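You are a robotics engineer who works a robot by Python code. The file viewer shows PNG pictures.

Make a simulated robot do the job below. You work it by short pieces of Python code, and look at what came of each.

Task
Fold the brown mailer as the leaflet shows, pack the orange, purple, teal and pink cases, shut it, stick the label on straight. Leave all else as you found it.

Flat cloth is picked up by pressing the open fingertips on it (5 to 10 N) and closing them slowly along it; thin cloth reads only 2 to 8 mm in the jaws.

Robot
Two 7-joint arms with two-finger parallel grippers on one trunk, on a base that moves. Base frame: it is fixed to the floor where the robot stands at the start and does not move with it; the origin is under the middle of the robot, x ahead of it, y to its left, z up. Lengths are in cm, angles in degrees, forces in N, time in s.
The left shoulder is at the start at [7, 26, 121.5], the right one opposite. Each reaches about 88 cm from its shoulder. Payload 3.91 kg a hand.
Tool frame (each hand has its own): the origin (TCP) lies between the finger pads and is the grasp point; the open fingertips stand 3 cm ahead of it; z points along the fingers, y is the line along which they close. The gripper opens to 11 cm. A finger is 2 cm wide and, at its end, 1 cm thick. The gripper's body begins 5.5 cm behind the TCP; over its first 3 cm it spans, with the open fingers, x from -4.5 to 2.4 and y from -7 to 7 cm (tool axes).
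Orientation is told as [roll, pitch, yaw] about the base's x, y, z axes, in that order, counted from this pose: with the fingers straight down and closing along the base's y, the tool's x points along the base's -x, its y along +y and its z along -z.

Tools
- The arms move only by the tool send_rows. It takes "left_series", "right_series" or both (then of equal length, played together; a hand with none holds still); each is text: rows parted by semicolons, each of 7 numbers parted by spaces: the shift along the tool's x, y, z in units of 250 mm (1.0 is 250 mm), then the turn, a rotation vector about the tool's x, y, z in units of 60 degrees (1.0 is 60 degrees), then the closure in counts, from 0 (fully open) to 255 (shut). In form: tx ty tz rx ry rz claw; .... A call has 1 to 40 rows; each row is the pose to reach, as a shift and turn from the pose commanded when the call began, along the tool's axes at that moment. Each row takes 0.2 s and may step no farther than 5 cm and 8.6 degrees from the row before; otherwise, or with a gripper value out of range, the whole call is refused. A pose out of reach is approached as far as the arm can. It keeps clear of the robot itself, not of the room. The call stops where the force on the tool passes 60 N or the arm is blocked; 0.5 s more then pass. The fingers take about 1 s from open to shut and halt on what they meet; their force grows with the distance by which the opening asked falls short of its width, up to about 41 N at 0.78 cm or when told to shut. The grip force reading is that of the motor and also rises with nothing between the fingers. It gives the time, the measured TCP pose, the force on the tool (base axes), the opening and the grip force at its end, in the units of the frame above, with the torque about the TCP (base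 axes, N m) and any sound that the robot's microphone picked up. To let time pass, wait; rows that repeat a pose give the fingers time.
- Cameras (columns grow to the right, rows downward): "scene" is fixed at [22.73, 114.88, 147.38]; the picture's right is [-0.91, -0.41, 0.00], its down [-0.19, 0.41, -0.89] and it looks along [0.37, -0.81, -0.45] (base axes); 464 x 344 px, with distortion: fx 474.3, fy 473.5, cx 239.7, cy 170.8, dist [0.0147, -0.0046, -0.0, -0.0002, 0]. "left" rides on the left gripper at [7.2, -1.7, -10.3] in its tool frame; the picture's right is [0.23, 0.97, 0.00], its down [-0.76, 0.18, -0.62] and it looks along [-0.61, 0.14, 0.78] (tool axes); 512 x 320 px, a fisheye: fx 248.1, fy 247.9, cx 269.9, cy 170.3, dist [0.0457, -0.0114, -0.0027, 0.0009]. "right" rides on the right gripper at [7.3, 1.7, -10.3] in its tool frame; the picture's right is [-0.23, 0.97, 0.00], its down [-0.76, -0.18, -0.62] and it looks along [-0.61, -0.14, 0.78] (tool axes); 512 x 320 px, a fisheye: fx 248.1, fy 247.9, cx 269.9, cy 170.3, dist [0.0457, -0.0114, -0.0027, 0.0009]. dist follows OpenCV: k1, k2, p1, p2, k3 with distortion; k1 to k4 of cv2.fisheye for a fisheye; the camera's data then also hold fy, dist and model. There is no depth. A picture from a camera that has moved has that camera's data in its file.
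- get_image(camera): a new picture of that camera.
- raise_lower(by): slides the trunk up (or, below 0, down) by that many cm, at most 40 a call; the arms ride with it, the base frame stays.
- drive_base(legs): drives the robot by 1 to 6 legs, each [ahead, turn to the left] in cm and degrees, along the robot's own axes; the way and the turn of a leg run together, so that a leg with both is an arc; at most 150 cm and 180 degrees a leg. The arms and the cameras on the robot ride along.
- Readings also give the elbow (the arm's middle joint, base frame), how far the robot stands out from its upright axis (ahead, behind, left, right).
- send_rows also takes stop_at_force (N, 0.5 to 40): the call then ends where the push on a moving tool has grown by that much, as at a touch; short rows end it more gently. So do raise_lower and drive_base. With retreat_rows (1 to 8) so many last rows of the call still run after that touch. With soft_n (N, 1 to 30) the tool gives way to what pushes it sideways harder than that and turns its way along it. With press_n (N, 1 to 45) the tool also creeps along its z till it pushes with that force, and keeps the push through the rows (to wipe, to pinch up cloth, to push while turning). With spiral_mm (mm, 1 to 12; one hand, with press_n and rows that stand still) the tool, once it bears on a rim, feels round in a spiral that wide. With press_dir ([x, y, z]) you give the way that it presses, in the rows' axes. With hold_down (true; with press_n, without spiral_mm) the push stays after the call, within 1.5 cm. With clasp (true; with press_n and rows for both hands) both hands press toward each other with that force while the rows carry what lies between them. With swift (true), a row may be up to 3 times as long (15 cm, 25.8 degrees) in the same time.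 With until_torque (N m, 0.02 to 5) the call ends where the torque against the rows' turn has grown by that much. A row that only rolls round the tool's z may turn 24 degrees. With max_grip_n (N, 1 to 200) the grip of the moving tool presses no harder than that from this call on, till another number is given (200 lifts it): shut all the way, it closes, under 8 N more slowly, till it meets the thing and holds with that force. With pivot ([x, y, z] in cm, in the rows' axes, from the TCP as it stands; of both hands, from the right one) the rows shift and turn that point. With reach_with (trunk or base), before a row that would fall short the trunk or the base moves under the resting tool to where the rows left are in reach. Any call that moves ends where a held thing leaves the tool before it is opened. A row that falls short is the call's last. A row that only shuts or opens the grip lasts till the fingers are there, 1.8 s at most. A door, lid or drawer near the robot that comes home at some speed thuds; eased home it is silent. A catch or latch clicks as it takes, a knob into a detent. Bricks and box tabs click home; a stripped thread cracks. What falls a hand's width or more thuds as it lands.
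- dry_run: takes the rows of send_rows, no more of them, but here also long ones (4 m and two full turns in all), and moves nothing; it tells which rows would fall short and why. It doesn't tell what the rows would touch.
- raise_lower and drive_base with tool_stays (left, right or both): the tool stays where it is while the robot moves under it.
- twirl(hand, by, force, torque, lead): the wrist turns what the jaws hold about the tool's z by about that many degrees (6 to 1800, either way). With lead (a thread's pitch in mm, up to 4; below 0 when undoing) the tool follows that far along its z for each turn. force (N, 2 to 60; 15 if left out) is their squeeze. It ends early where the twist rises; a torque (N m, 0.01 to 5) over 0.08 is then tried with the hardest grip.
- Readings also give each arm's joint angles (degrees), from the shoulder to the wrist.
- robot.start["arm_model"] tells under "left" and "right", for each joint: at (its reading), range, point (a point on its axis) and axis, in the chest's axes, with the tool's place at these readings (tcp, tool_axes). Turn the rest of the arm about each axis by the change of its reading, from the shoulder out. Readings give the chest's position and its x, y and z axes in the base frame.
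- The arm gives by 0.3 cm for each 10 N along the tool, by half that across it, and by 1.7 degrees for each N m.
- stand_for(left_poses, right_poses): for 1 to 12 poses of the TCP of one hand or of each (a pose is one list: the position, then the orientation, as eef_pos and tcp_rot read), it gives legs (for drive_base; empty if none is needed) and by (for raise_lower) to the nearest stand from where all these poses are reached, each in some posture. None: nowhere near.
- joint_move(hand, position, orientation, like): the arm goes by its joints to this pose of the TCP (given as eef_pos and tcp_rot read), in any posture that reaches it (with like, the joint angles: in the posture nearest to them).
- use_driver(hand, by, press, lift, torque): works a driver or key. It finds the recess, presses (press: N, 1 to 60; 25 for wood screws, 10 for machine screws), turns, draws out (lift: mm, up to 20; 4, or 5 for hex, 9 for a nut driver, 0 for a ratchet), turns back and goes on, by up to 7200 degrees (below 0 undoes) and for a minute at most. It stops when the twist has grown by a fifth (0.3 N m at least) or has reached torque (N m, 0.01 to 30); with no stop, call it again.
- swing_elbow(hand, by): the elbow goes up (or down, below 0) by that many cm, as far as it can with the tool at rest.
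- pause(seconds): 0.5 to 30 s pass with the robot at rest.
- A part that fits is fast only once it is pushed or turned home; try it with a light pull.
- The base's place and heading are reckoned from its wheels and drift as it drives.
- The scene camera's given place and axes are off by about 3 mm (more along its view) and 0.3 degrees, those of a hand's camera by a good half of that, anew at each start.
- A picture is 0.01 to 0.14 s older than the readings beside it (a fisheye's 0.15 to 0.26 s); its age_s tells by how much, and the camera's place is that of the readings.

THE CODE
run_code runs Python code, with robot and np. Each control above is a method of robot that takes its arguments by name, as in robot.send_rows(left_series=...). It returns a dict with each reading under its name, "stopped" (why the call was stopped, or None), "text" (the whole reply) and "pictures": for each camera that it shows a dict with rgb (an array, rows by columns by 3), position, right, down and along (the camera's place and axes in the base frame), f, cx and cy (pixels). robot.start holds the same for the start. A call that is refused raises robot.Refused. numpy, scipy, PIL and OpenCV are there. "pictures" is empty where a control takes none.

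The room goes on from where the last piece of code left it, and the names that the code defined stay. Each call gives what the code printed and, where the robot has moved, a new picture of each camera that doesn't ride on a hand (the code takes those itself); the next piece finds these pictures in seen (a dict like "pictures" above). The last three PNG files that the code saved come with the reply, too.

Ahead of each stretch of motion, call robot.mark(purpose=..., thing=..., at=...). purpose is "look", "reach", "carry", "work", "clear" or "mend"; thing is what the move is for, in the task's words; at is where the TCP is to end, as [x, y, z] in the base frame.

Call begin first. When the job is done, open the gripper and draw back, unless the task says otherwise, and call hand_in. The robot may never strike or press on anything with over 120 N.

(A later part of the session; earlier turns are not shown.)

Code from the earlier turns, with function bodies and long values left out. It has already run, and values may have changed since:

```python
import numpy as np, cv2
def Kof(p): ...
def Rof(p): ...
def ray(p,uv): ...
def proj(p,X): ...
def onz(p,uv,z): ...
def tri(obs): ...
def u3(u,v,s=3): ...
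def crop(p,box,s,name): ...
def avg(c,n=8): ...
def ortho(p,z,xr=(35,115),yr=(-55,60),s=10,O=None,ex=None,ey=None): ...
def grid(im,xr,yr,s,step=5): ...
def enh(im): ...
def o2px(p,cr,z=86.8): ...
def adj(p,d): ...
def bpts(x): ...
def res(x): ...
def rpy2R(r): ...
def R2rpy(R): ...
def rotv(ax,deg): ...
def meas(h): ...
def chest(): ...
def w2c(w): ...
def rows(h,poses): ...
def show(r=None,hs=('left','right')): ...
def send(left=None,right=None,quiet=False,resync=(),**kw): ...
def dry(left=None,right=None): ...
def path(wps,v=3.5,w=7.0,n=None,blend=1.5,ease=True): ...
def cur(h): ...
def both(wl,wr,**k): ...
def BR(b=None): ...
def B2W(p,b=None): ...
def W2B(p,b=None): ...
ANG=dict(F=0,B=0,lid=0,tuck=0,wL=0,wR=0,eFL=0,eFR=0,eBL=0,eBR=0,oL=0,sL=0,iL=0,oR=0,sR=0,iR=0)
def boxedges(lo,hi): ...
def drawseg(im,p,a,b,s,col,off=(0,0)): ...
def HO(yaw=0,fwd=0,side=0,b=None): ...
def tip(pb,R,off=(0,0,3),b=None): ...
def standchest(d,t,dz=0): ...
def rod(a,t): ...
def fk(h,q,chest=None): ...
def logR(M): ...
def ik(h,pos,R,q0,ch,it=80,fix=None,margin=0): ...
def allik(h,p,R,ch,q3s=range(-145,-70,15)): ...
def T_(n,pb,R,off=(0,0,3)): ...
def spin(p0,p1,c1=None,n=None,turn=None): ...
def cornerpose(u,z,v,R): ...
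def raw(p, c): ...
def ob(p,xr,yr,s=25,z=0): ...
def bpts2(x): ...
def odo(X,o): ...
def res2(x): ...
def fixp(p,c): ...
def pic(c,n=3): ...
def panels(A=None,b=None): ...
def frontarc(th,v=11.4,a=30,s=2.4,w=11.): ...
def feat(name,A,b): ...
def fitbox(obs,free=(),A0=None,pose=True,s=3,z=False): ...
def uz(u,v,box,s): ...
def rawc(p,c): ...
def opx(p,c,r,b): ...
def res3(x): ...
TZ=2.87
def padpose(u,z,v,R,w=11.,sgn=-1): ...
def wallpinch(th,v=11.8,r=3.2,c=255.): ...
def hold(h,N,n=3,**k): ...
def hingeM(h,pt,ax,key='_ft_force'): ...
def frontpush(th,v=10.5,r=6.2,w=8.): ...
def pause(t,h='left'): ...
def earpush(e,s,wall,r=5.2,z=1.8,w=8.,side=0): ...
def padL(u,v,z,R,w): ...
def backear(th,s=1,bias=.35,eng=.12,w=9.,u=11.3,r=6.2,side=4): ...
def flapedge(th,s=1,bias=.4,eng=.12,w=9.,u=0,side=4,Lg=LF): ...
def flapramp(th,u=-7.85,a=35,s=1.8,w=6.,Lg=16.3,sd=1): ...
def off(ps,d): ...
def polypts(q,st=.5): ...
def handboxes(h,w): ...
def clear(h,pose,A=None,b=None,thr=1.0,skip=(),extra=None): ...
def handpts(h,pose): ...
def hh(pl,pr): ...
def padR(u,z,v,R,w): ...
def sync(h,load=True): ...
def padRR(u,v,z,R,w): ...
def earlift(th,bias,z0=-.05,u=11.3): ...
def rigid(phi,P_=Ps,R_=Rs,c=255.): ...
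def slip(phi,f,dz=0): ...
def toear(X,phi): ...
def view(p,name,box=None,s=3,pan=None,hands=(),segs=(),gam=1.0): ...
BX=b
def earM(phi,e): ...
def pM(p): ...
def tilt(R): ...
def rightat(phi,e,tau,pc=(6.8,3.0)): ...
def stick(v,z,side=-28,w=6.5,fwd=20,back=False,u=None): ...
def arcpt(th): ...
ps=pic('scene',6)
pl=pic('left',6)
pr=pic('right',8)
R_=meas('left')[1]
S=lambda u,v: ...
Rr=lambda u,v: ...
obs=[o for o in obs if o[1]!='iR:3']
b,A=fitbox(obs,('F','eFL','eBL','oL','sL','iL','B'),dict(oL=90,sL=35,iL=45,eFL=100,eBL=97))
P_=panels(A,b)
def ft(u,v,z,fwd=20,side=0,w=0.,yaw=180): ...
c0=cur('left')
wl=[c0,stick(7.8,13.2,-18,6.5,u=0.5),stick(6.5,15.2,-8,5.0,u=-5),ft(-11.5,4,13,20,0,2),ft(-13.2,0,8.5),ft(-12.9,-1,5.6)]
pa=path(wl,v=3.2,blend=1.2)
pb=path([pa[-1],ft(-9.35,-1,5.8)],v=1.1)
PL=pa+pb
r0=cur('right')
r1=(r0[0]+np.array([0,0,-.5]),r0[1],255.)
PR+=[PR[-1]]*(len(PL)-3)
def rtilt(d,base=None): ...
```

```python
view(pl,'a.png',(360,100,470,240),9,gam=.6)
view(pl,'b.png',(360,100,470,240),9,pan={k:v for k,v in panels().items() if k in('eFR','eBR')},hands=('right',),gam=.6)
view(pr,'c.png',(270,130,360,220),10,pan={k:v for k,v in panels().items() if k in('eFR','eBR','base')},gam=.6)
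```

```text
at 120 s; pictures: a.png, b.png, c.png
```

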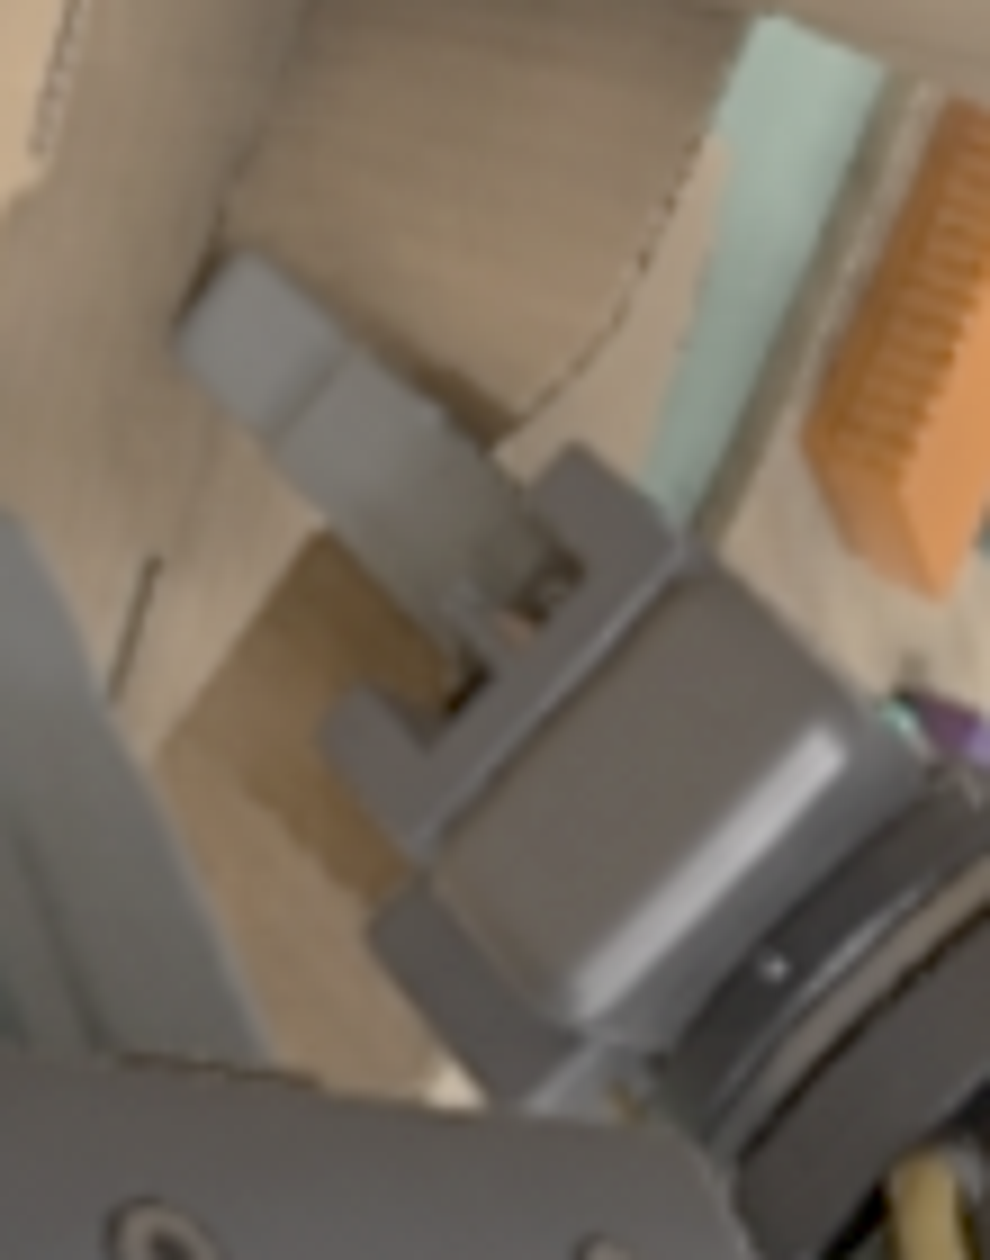

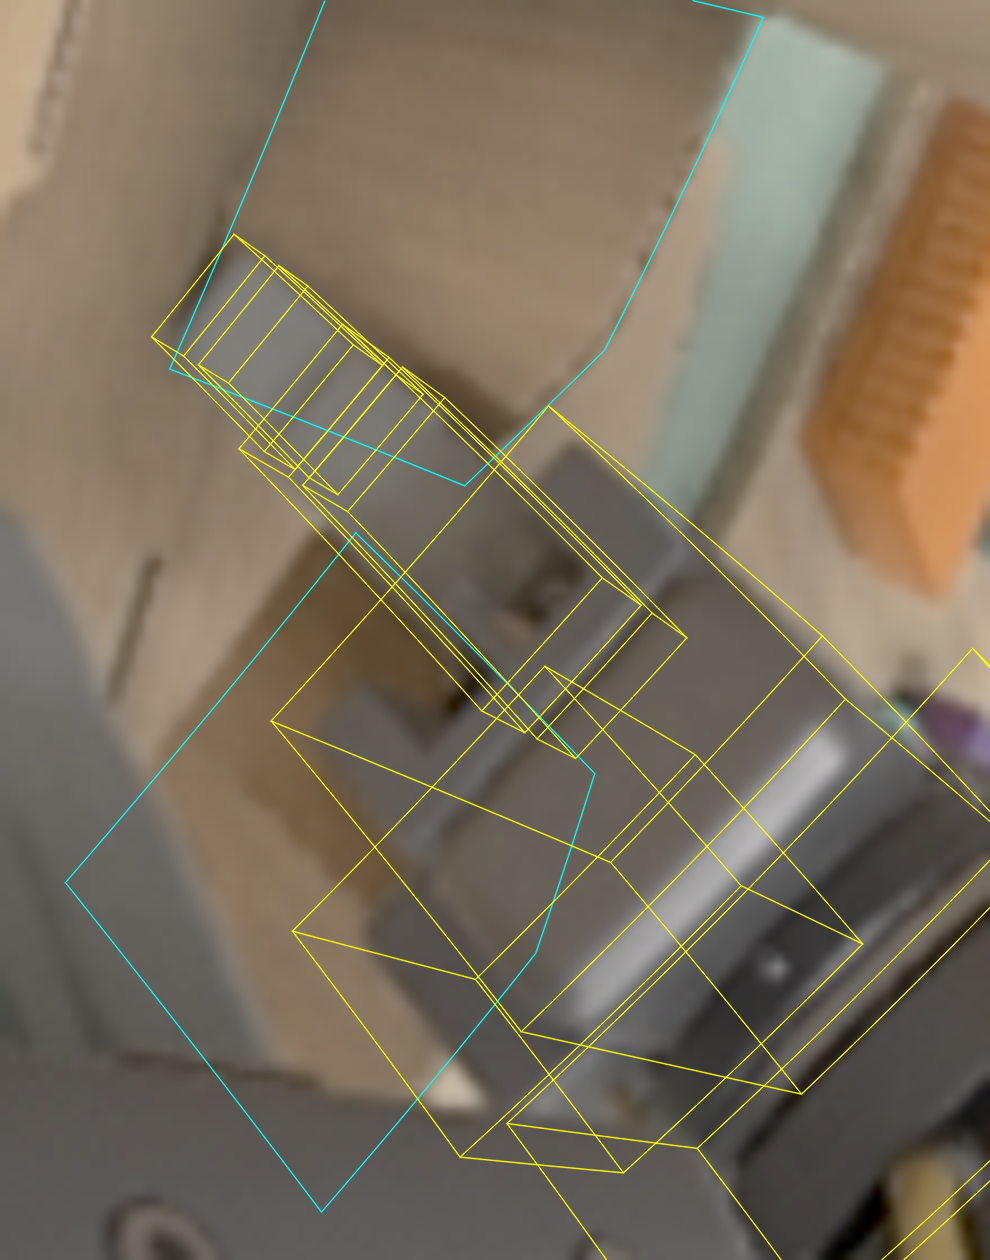

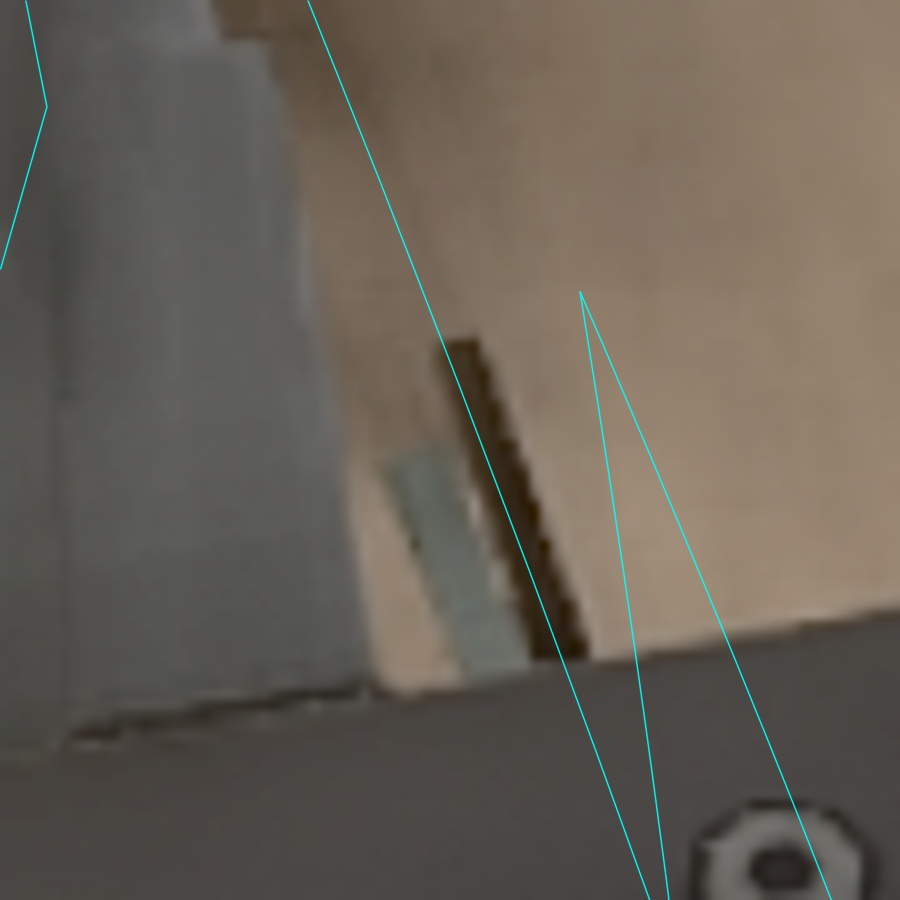

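```python
ANG.update(eFR=88)
wl=[c0,stick(7.8,13.2,-18,6.5,u=0.5),stick(6.5,15.2,-8,5.0,u=-5),ft(-11.3,6.5,13,20,0,2),ft(-13.2,4.8,8.5),ft(-12.9,4.5,5.6)]
pa=path(wl,v=3.2,blend=1.2)
pb=path([pa[-1],ft(-9.45,4.5,5.8)],v=1.1)
PL=pa+pb
PR=path([r0,r1],n=3); PR+=[PR[-1]]*(len(PL)-3)
print(hh(PL,PR))
robot.mark(purpose='mend',thing='front wall of the brown mailer',at=PL[-1][0].round(1).tolist())
r=send(PL,PR); print(r['text'])
ps=pic('scene'); pl=pic('left'); pr=pic('right')
A=dict(F=89,oL=60,sL=10,iL=28,eBL=88,eFL=86)
view(ps,'a.png',(180,100,340,240),7,panels(A))
view(pl,'b.png',s=3,pan=panels(A))
view(pr,'c.png',s=3,gam=.7,pan=panels(A))
```

```text
[11.5, 11.0, 10.0, 8.3, 6.8, 5.4, 5.1, 5.9, 5.7, 5.5, 5.1, 4.5, 4.0, 3.7, 3.7]
t 123.4 stopped: None
left pos [50.41, 16.08, 94.72] rot [-0.6, 19.8, -162.4] F [-1.4, -0.5, 0.1] T [-0.02, 0.07, -0.01] w 0.0 g 31.9 q [109.8, -5.2, -116.1, 121.3, -68.2, -12.4, 35.6]
right pos [65.67, 4.7, 90.13] rot [-0.3, 20.8, -173.3] F [1.8, -3.1, 14.7] T [-0.11, -0.29, -0.19] w 0.21 g 41.2 q [97.7, 13.0, -115.5, 104.2, -68.3, -18.8, 9.6]
t: 123.4
left_eef_pos: [50.41, 16.08, 94.72]
left_tcp_rot: [-0.6, 19.8, -162.4]
left_ft_force: [-1.4, -0.5, 0.1]
left_torque: [-0.02, 0.07, -0.01]
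left_gripper_width: 0.0
left_gripper_force: 31.9
left_joint angles: [109.8, -5.2, -116.1, 121.3, -68.2, -12.4, 35.6]
left_elbow: [45.49, 32.18, 132.84]
right_eef_pos: [65.67, 4.7, 90.13]
right_tcp_rot: [-0.3, 20.8, -173.3]
right_ft_force: [1.8, -3.1, 14.7]
right_torque: [-0.11, -0.29, -0.19]
right_gripper_width: 0.21
right_gripper_force: 41.2
right_joint angles: [97.7, 13.0, -115.5, 104.2, -68.3, -18.8, 9.6]
right_elbow: [61.45, -17.02, 125.45]
left joints allow a turn about the tool's z of: [210.0, -130.0]
right joints allow a turn about the tool's z of: [160.0, -190.0]
trunk travel left (down, up): [-72.5, 21.5]
robot x, y, heading: [10.23, 1.78, 16.2]
stands out: [59.6, 28.4, 32.3, 38.5]
chest position: [9.9, 1.31, 121.4]
chest axes: [[0.9614, 0.275, 0.0014], [-0.275, 0.9614, 0.0001], [-0.0013, -0.0005, 1.0]]
stops so far: 1, the hardest at 63 N
at 123 s; pictures: scene, a.png, b.png, c.png
```

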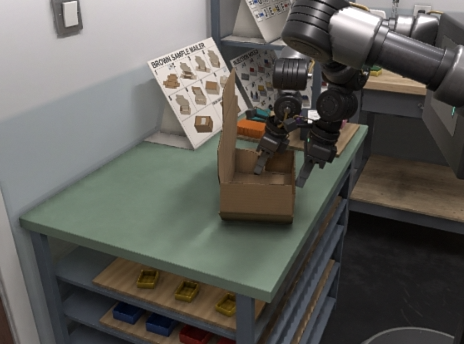

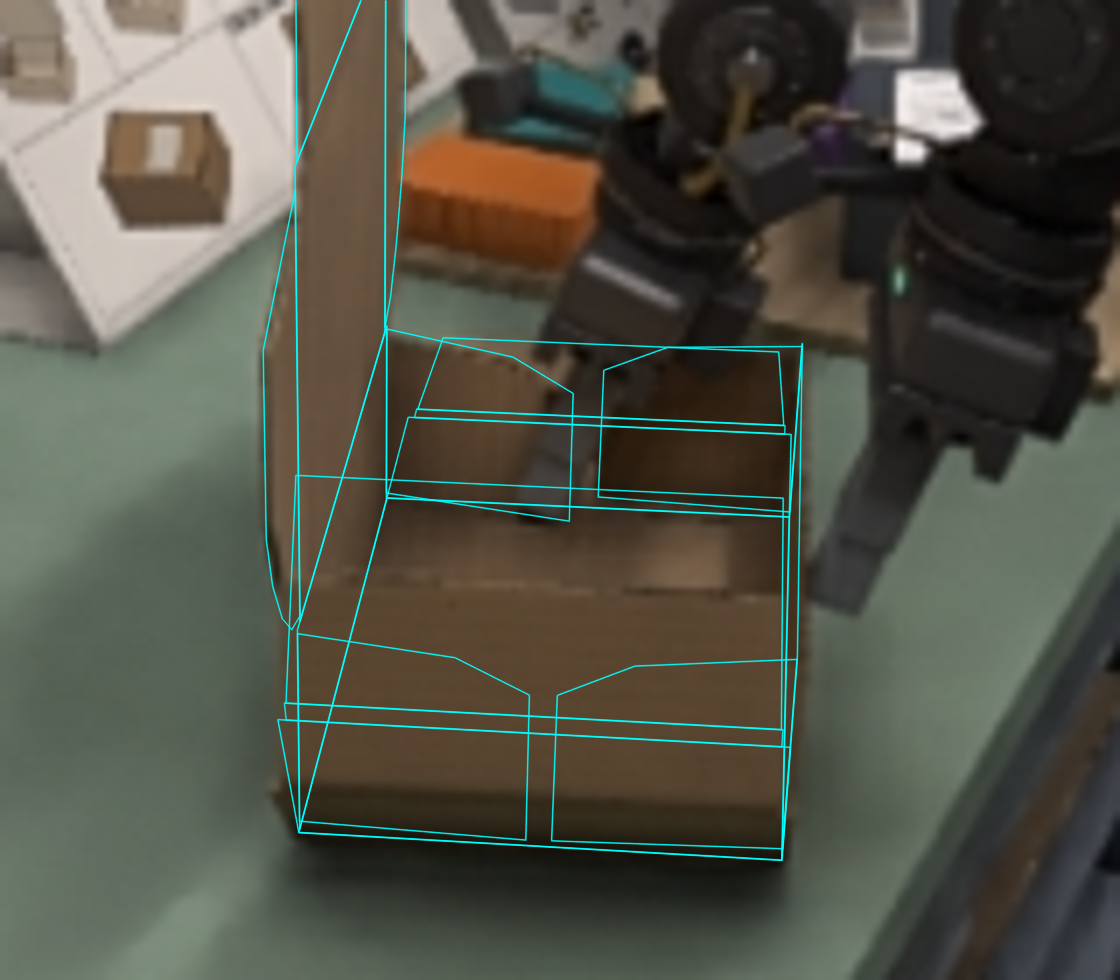

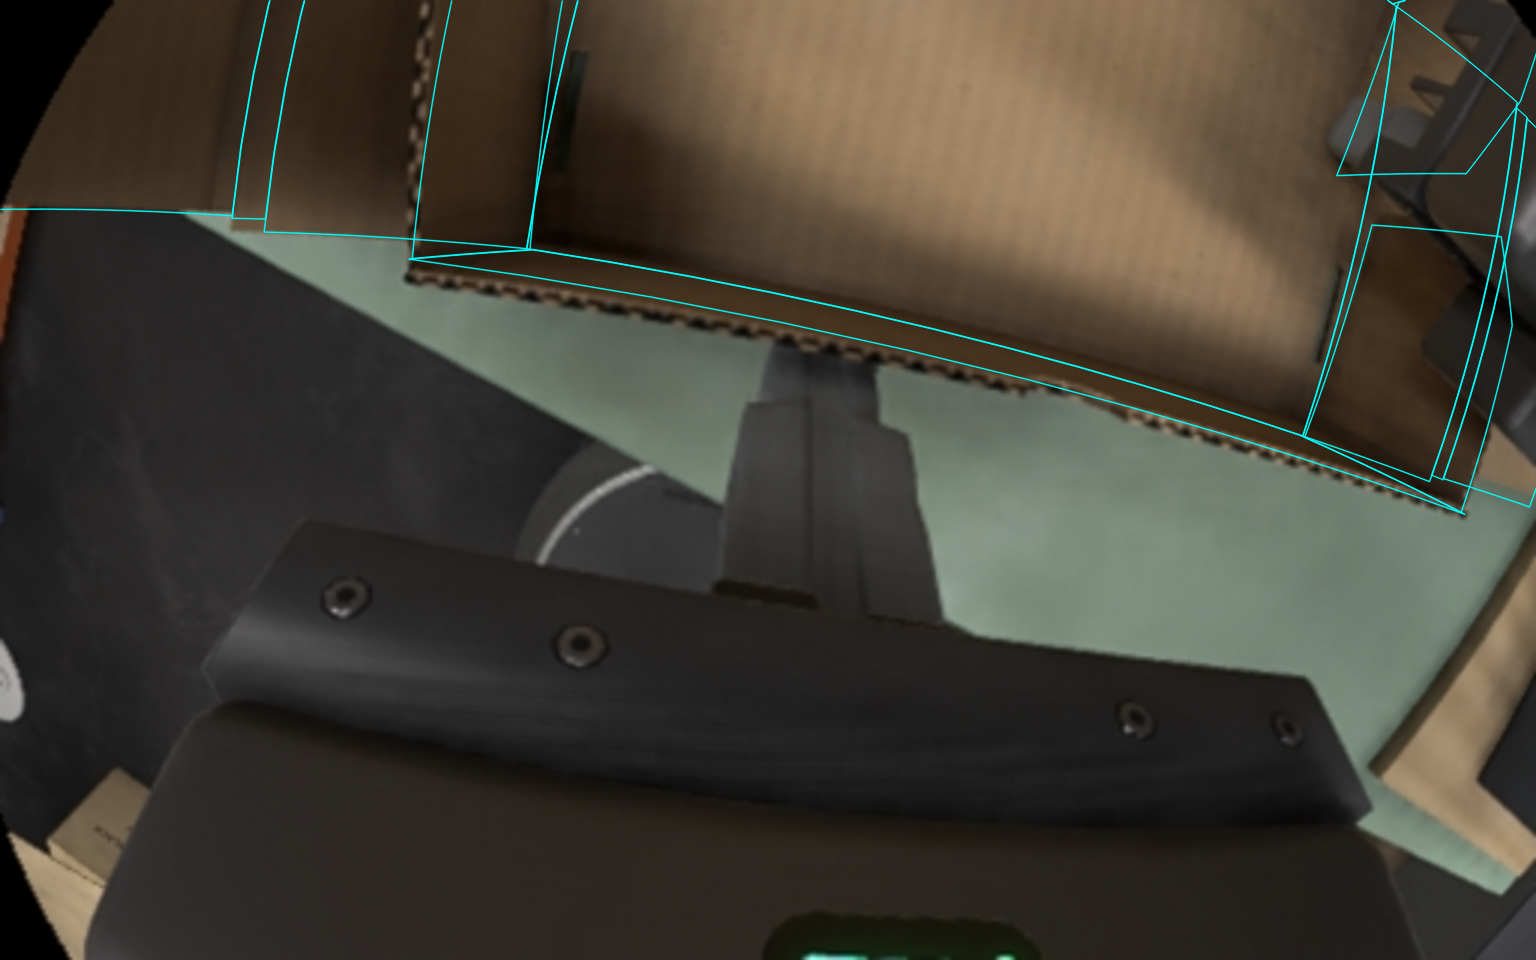

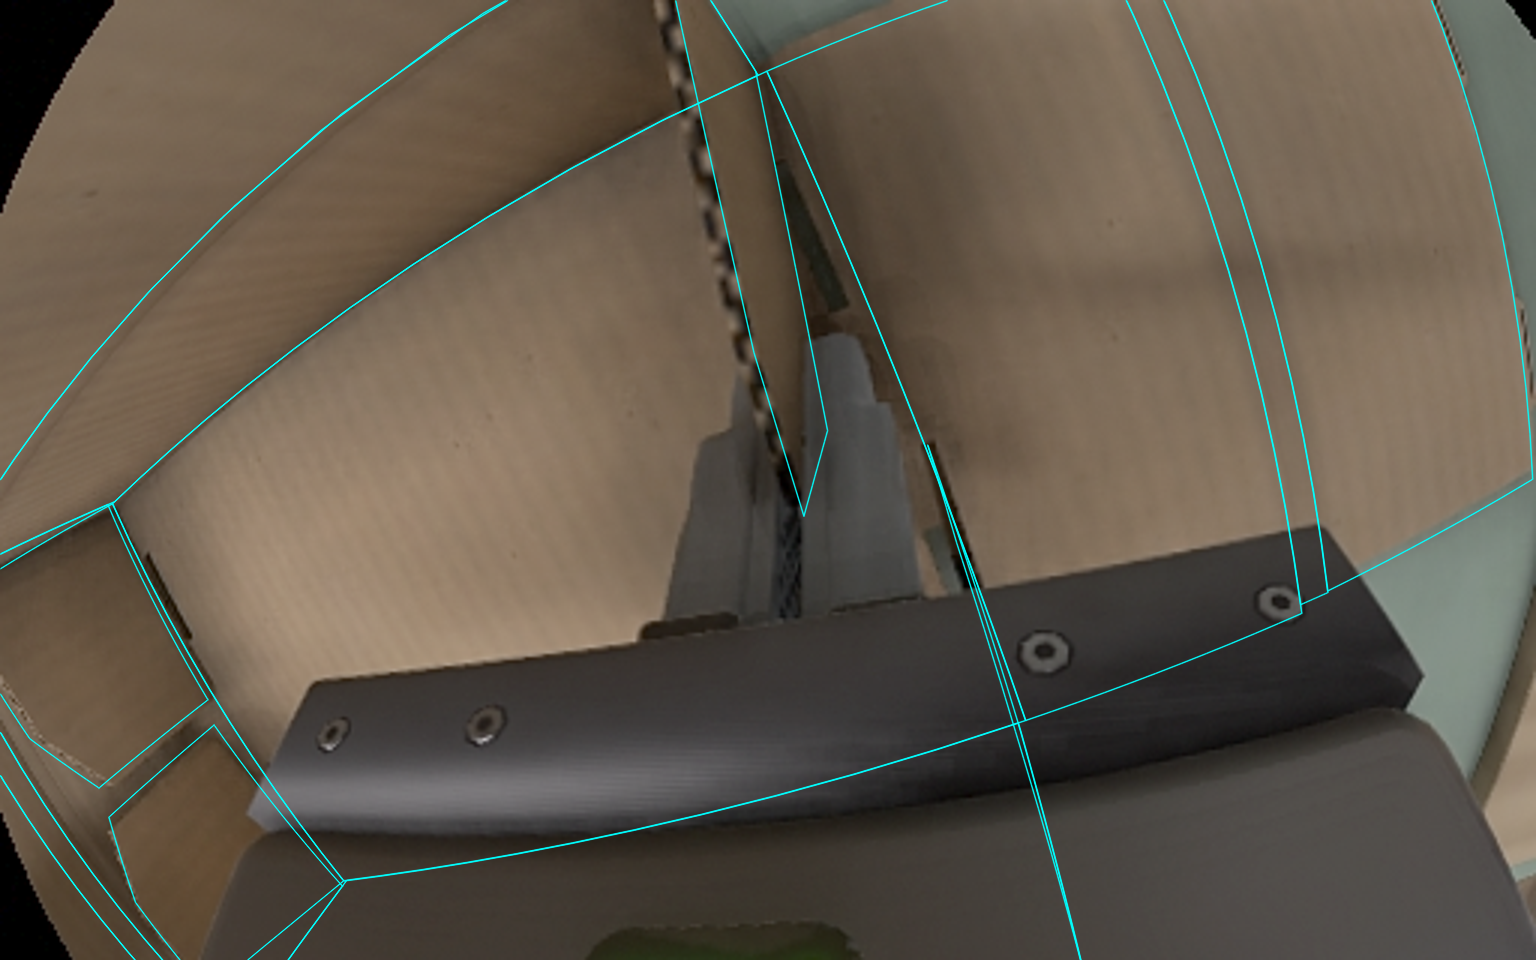

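```python
ANG.update(F=88,eBL=90,eFL=87)
sync('left'); sync('right')
def rtilt2(base,d):
    p,R,c=base; piv=p+R@np.array([0,0,1.0]); Q=rotv(BR()@np.array([0,-1,0.]),d); return (piv+Q@(p-piv),Q@R,255.)
q=rtilt2(cur('right'),9); print(tilt(q[1]),hh([cur('left')],[q]),clear('right',rtilt2(meas('right')+(255.,),9),thr=.7,skip=('eBR',)))
pr_=[rtilt2(cur('right'),d) for d in (2.5,5.5,8,9,9)]
robot.mark(purpose='work',thing='front wall of the brown mailer (hold it upright)',at=pr_[-1][0].round(1).tolist())
pd=(cur('right')[1].T@np.array([0,0,-1.])).round(3).tolist()
r=send(None,pr_,press_n=22,press_dir=pd,hold_down=True,resync=('right',))
print(r['text'])
ps=pic('scene'); pl=pic('left'); pr=pic('right')
A=dict(F=90,oL=40,sL=10,iL=28)
view(ps,'a.png',(180,100,340,240),7,panels(A))
view(pl,'b.png',s=3,pan=panels(A))
view(pr,'c.png',s=3,gam=.7,pan=panels(A))
print(W2B(meas('right')[0]),tilt(meas('right')[1]))
```

```text
(np.float64(29.1043429527434), np.float64(-3.608342225501939)) [2.9] ['tip+/base:0.5', 'tip-/base:0.5', 'bump/F:0.5', 'fin+/eFR:0.3', 'rail/eFR:-0.4', 'bump/eFR:-0.3']
t 124.8 stopped: None
right pos [65.64, 4.81, 89.85] rot [-1.0, 28.1, -173.7] F [4.0, -2.2, 21.0] T [-0.82, 0.61, -0.31] w 0.21 g 40.6 q [97.3, 11.6, -117.2, 108.1, -69.9, -28.2, 15.8]
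t: 124.8
left_eef_pos: [50.43, 16.12, 94.74]
left_tcp_rot: [-0.6, 19.8, -162.4]
left_ft_force: [-1.8, -0.1, -0.2]
left_torque: [0.0, 0.06, -0.04]
left_gripper_width: 0.0
left_gripper_force: 32.2
left_joint angles: [109.8, -5.2, -116.1, 121.4, -68.2, -12.4, 35.6]
left_elbow: [45.43, 32.18, 133.02]
right_eef_pos: [65.64, 4.81, 89.85]
right_tcp_rot: [-1.0, 28.1, -173.7]
right_ft_force: [4.0, -2.2, 21.0]
right_still pressing with: 22
right_torque: [-0.82, 0.61, -0.31]
right_gripper_width: 0.21
right_gripper_force: 40.6
right_joint angles: [97.3, 11.6, -117.2, 108.1, -69.9, -28.2, 15.8]
right_elbow: [61.34, -16.08, 124.76]
right joints allow a turn about the tool's z of: [160.0, -190.0]
trunk travel left (down, up): [-72.5, 21.5]
robot x, y, heading: [10.24, 1.78, 16.2]
stands out: [57.7, 28.4, 32.3, 37.8]
chest position: [9.91, 1.33, 121.4]
chest axes: [[0.9615, 0.2749, 0.0013], [-0.2749, 0.9615, 0.0], [-0.0013, -0.0004, 1.0]]
stops so far: 1, the hardest at 63 N
[  0.62 -10.72   3.41] (np.float64(27.80714396413569), np.float64(-4.898169807427637))
at 125 s; pictures: scene, a.png, b.png, c.png
```

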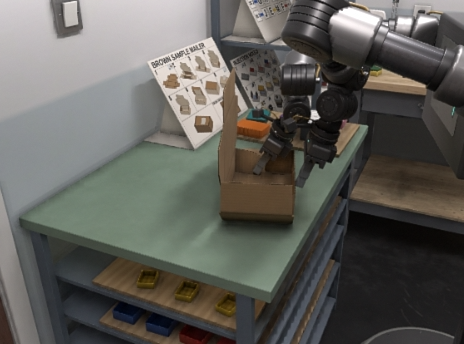

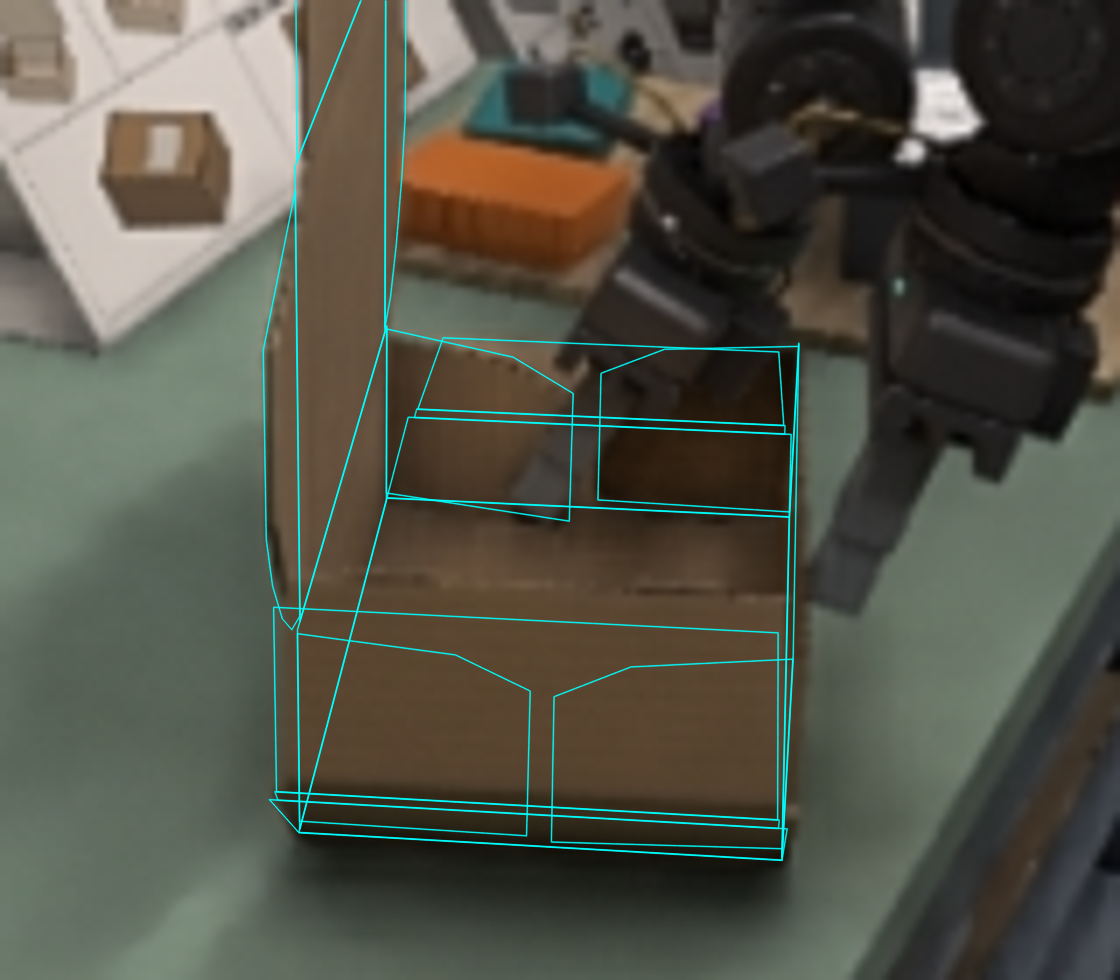

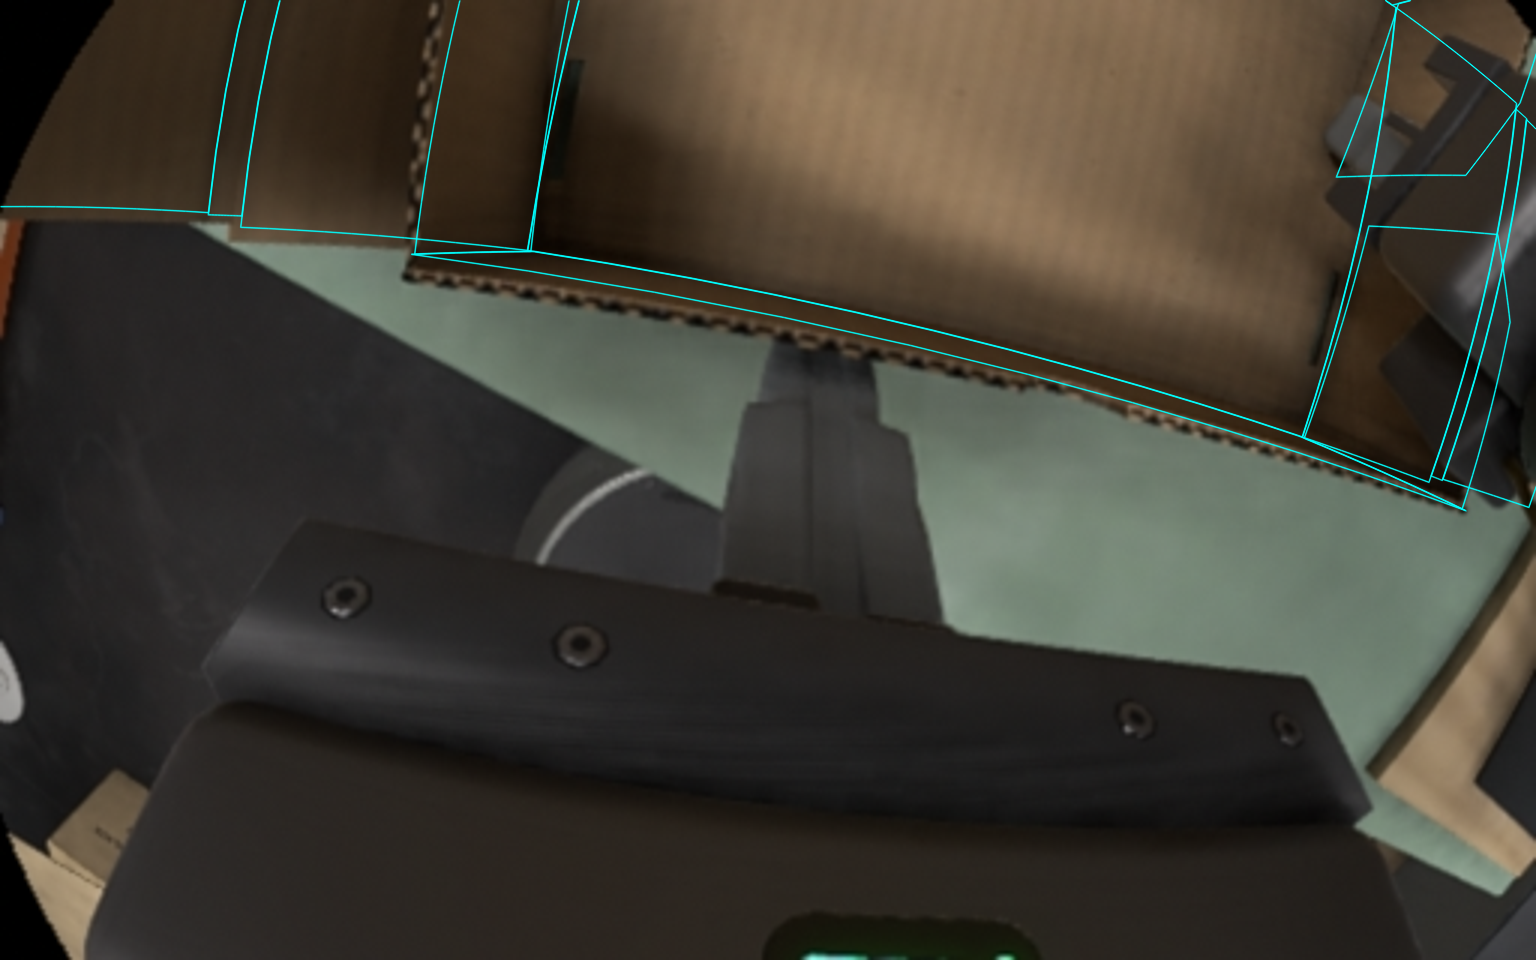

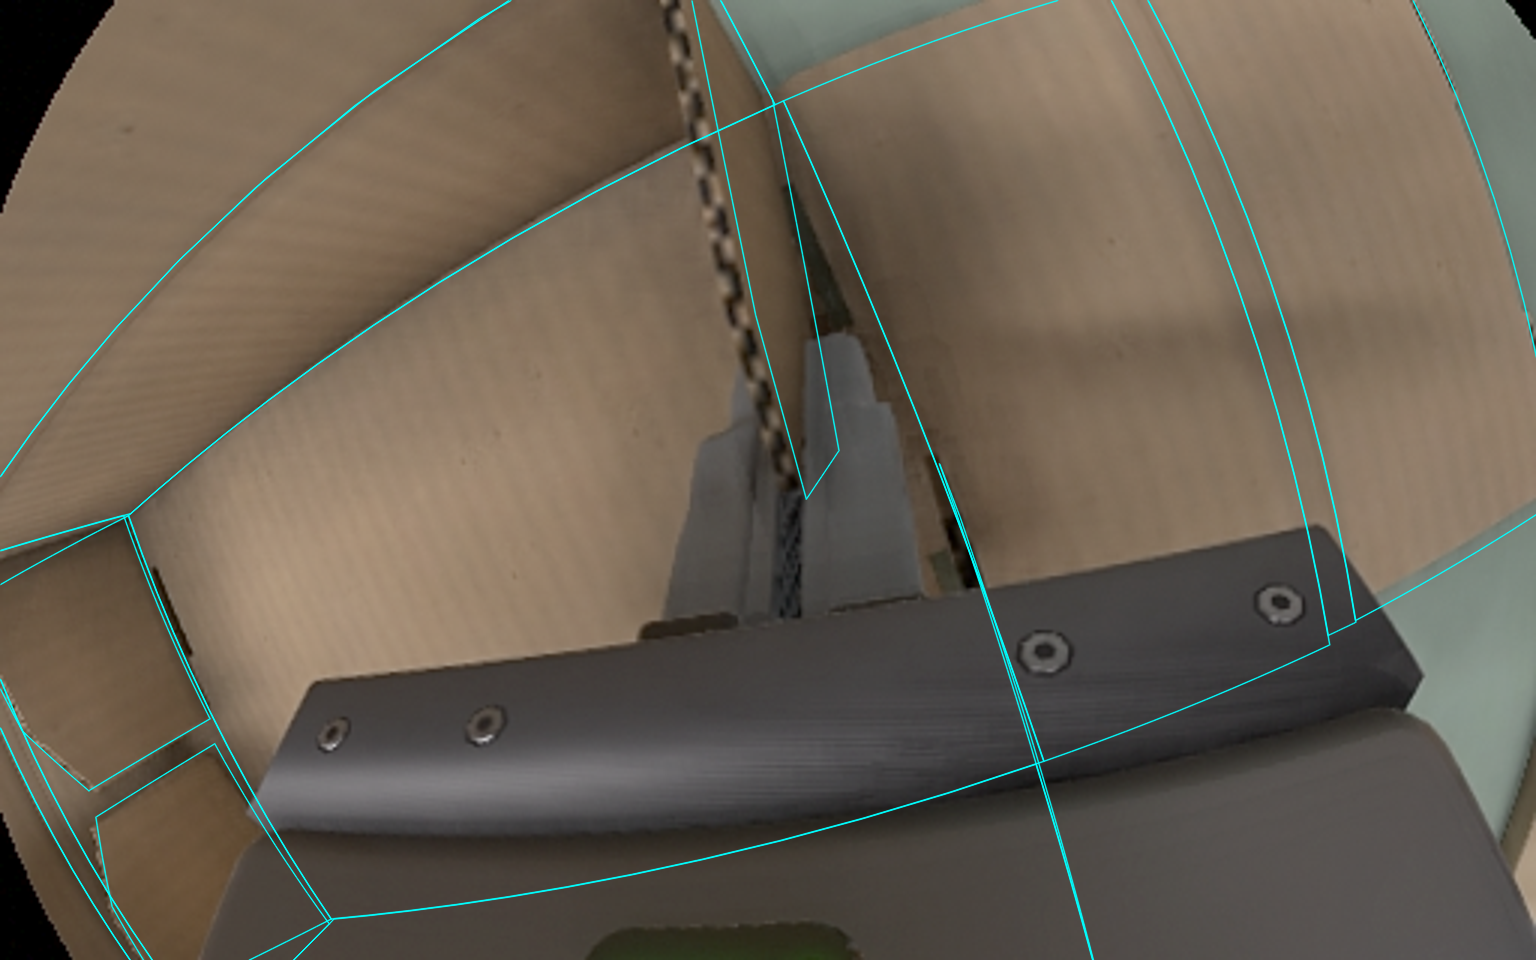

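```python
S7=lambda u,v: uz(u,v,(180,100),7)
obs=[(pl,'sLF',u3(566,120)),(pl,'sRF',u3(1326,318)),(pr,'sLB',u3(173,612)),(pr,'BR',u3(783,84)),(pl,'F:2',u3(410,270)),(pl,'F:3',u3(1464,508)),(pl,'oL:3',u3(230,241)),(ps,'oL:3',S7(797,814)),(ps,'oL:2',S7(276,788)),(ps,'iL:3',S7(787,598)),(ps,'iL:2',S7(285,574)),(pr,'eBL:2',u3(93,788)),(pr,'eFL:2',u3(94,824))]
b,A=fitbox(obs,('F','eFL','eBL','oL','iL'),dict(oL=42,sL=4,iL=36))
BX.update(c=b['c'],yaw=b['yaw']); ANG.update({k:A[k] for k in A})
print(BX,ANG); P_=panels()
for k in ('eFL','eBL','oL','iL'): print(k,[W2B(x).round(2).tolist() for x in P_[k]])
c0=cur('left')
wl=[c0,ft(-10.6,7,6.2),ft(-10.8,18,8.5,20,-12,3),stick(22.6,9.8,-28,6.5,back=True,u=-9.6),stick(23,9.8,-28,6.5,back=True,u=-3),stick(22,9.8,back=True)]
pa=path(wl,v=3.5,blend=1.0)
pb=path([pa[-1]]+[stick(v,z,back=True) for v,z in ((20.4,10.1),(17.5,11.5),(14.5,12.2),(11.5,12.3),(9.0,11.9),(7.4,11.0))],v=1.7,blend=.7)
PL=pa+pb
for i,(q,d) in enumerate(zip(PL,hh(PL,[cur('right')]*len(PL)))): print(W2B(q[0]).round(1),d,clear('left',q,thr=1.0,skip=('base',) if i<len(pa) else ('base','oL','sL','iL')))
dry(PL)
```

```text
shift [0.07 0.05 0.  ] dyaw 0.7 {'F': np.float64(88.6), 'eFL': np.float64(87.4), 'eBL': np.float64(94.1), 'oL': np.float64(42.8), 'iL': np.float64(40.4)} res [ 1.  -0.1  0.   1.1 -0.5  0.6 -3.4  3.5  0.7 -0.3  1.   0.4  4.1 -2.3 -0.7  0.3 -0.3  0.3 -0.4 -0.2 -0.1  0.1  0.4  0.6  0.3  0.7]
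{'c': array([61.85, 14.9 , 86.44]), 'yaw': np.float64(18.353056632187496)} {'F': np.float64(88.60159865762708), 'B': 90.5, 'lid': 0, 'tuck': 0, 'wL': 0, 'wR': 0, 'eFL': np.float64(87.37858159274398), 'eFR': 88, 'eBL': np.float64(94.11820212411361), 'eBR': 102, 'oL': np.float64(42.7840455310315), 'sL': 4, 'iL': np.float64(40.37015887503167), 'oR': 0, 'sR': 0, 'iR': 0}
eFL [[-8.18, 12.55, 0.33], [-0.45, 12.9, 0.52], [-0.59, 12.9, 6.17], [-3.1, 12.79, 7.31], [-8.36, 12.55, 7.63]]
eBL [[8.17, 12.55, 0.33], [0.45, 11.99, 0.26], [0.4, 11.99, 5.91], [2.87, 12.17, 7.13], [8.1, 12.55, 7.63]]
oL [[-8.17, 12.75, 0.0], [8.17, 12.75, 0.0], [8.17, 18.45, 5.28], [-8.17, 18.45, 5.28]]
iL [[-7.85, 19.03, 5.9], [7.85, 19.03, 5.9], [7.54, 19.42, 13.56], [-7.54, 19.42, 13.56]]
[-11.2   6.3   8.7] 4.4 ['tip+/F:0.8', 'tip-/F:0.8']
[-11.6   9.4   9.4] 7.8 []
[-11.7  12.5  10. ] 11.4 []
[-11.7  15.7  10.6] 14.9 []
[-11.7  18.9  11. ] 18.4 []
[-11.3  22.   10.8] 22.1 []
[-10.9  25.2  10.4] 25.0 []
[-9.7 27.6 10.2] 26.7 []
[-6.6 27.9 10.2] 26.7 []
[-3.4 27.9 10.2] 26.7 []
[-1.1 27.4 10.2] 26.4 []
[ 0.  27.1 10.2] 26.3 []
[ 0.  26.2 10.3] 25.5 []
[ 0.  24.7 10.8] 24.1 []
[ 0.  23.3 11.5] 22.7 []
[ 0.  21.8 12. ] 21.3 []
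[ 0.  20.3 12.4] 19.8 []
[ 0.  18.7 12.6] 18.2 []
[ 0.  17.1 12.6] 16.7 []
[ 0.  15.6 12.5] 15.1 []
[ 0.  14.  12.1] 13.7 []
[ 0.  13.  11.6] 12.7 []
[ 0.  12.5 11.4] 12.2 []
every row is in reach
at 125 s; pictures: scene
```

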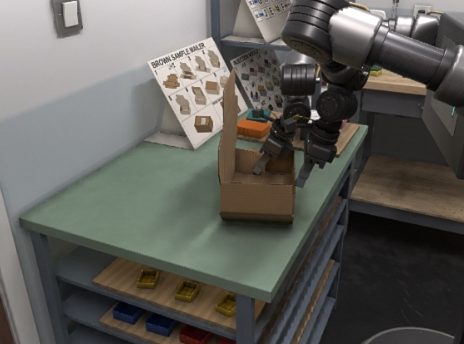

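```python
robot.mark(purpose='work',thing='left side wall and inner wall of the brown mailer',at=PL[-1][0].round(1).tolist())
r=send(PL); print(r['text'])
ps=pic('scene'); pl=pic('left'); pr=pic('right')
A=dict(oL=90,sL=8,iL=62)
view(ps,'a.png',(180,100,340,240),7,panels(A))
view(pl,'b.png',s=3,pan=panels(A))
view(pr,'c.png',(0,120,200,320),s=5,gam=.6)
```

```text
t 129.7 stopped: None
left pos [57.9, 26.72, 97.95] rot [29.4, 17.6, -152.1] F [-0.3, 1.8, 2.4] T [-0.02, -0.02, 0.03] w 6.46 g 0.0 q [106.0, 32.1, -117.0, 118.4, -39.1, -15.0, -1.8]
t: 129.7
left_eef_pos: [57.9, 26.72, 97.95]
left_tcp_rot: [29.4, 17.6, -152.1]
left_ft_force: [-0.3, 1.8, 2.4]
left_torque: [-0.02, -0.02, 0.03]
left_gripper_width: 6.46
left_gripper_force: 0.0
left_joint angles: [106.0, 32.1, -117.0, 118.4, -39.1, -15.0, -1.8]
left_elbow: [36.12, 54.63, 128.89]
right_eef_pos: [65.53, 4.94, 89.92]
right_tcp_rot: [-1.1, 28.4, -172.9]
right_ft_force: [1.7, 0.8, 21.9]
right_still pressing with: 22
right_torque: [-0.86, 0.64, 0.05]
right_gripper_width: 0.21
right_gripper_force: 41.4
right_joint angles: [97.3, 11.7, -117.2, 108.6, -69.7, -28.8, 15.4]
right_elbow: [61.06, -16.3, 124.75]
left joints allow a turn about the tool's z of: [170.0, -180.0]
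trunk travel left (down, up): [-72.5, 21.5]
robot x, y, heading: [10.24, 1.78, 16.2]
stands out: [58.3, 28.4, 51.5, 37.8]
chest position: [9.82, 1.49, 121.3]
chest axes: [[0.9614, 0.2752, 0.0015], [-0.2752, 0.9614, -0.001], [-0.0018, 0.0005, 1.0]]
stops so far: 1, the hardest at 63 N
at 130 s; pictures: scene, a.png, b.png, c.png
```

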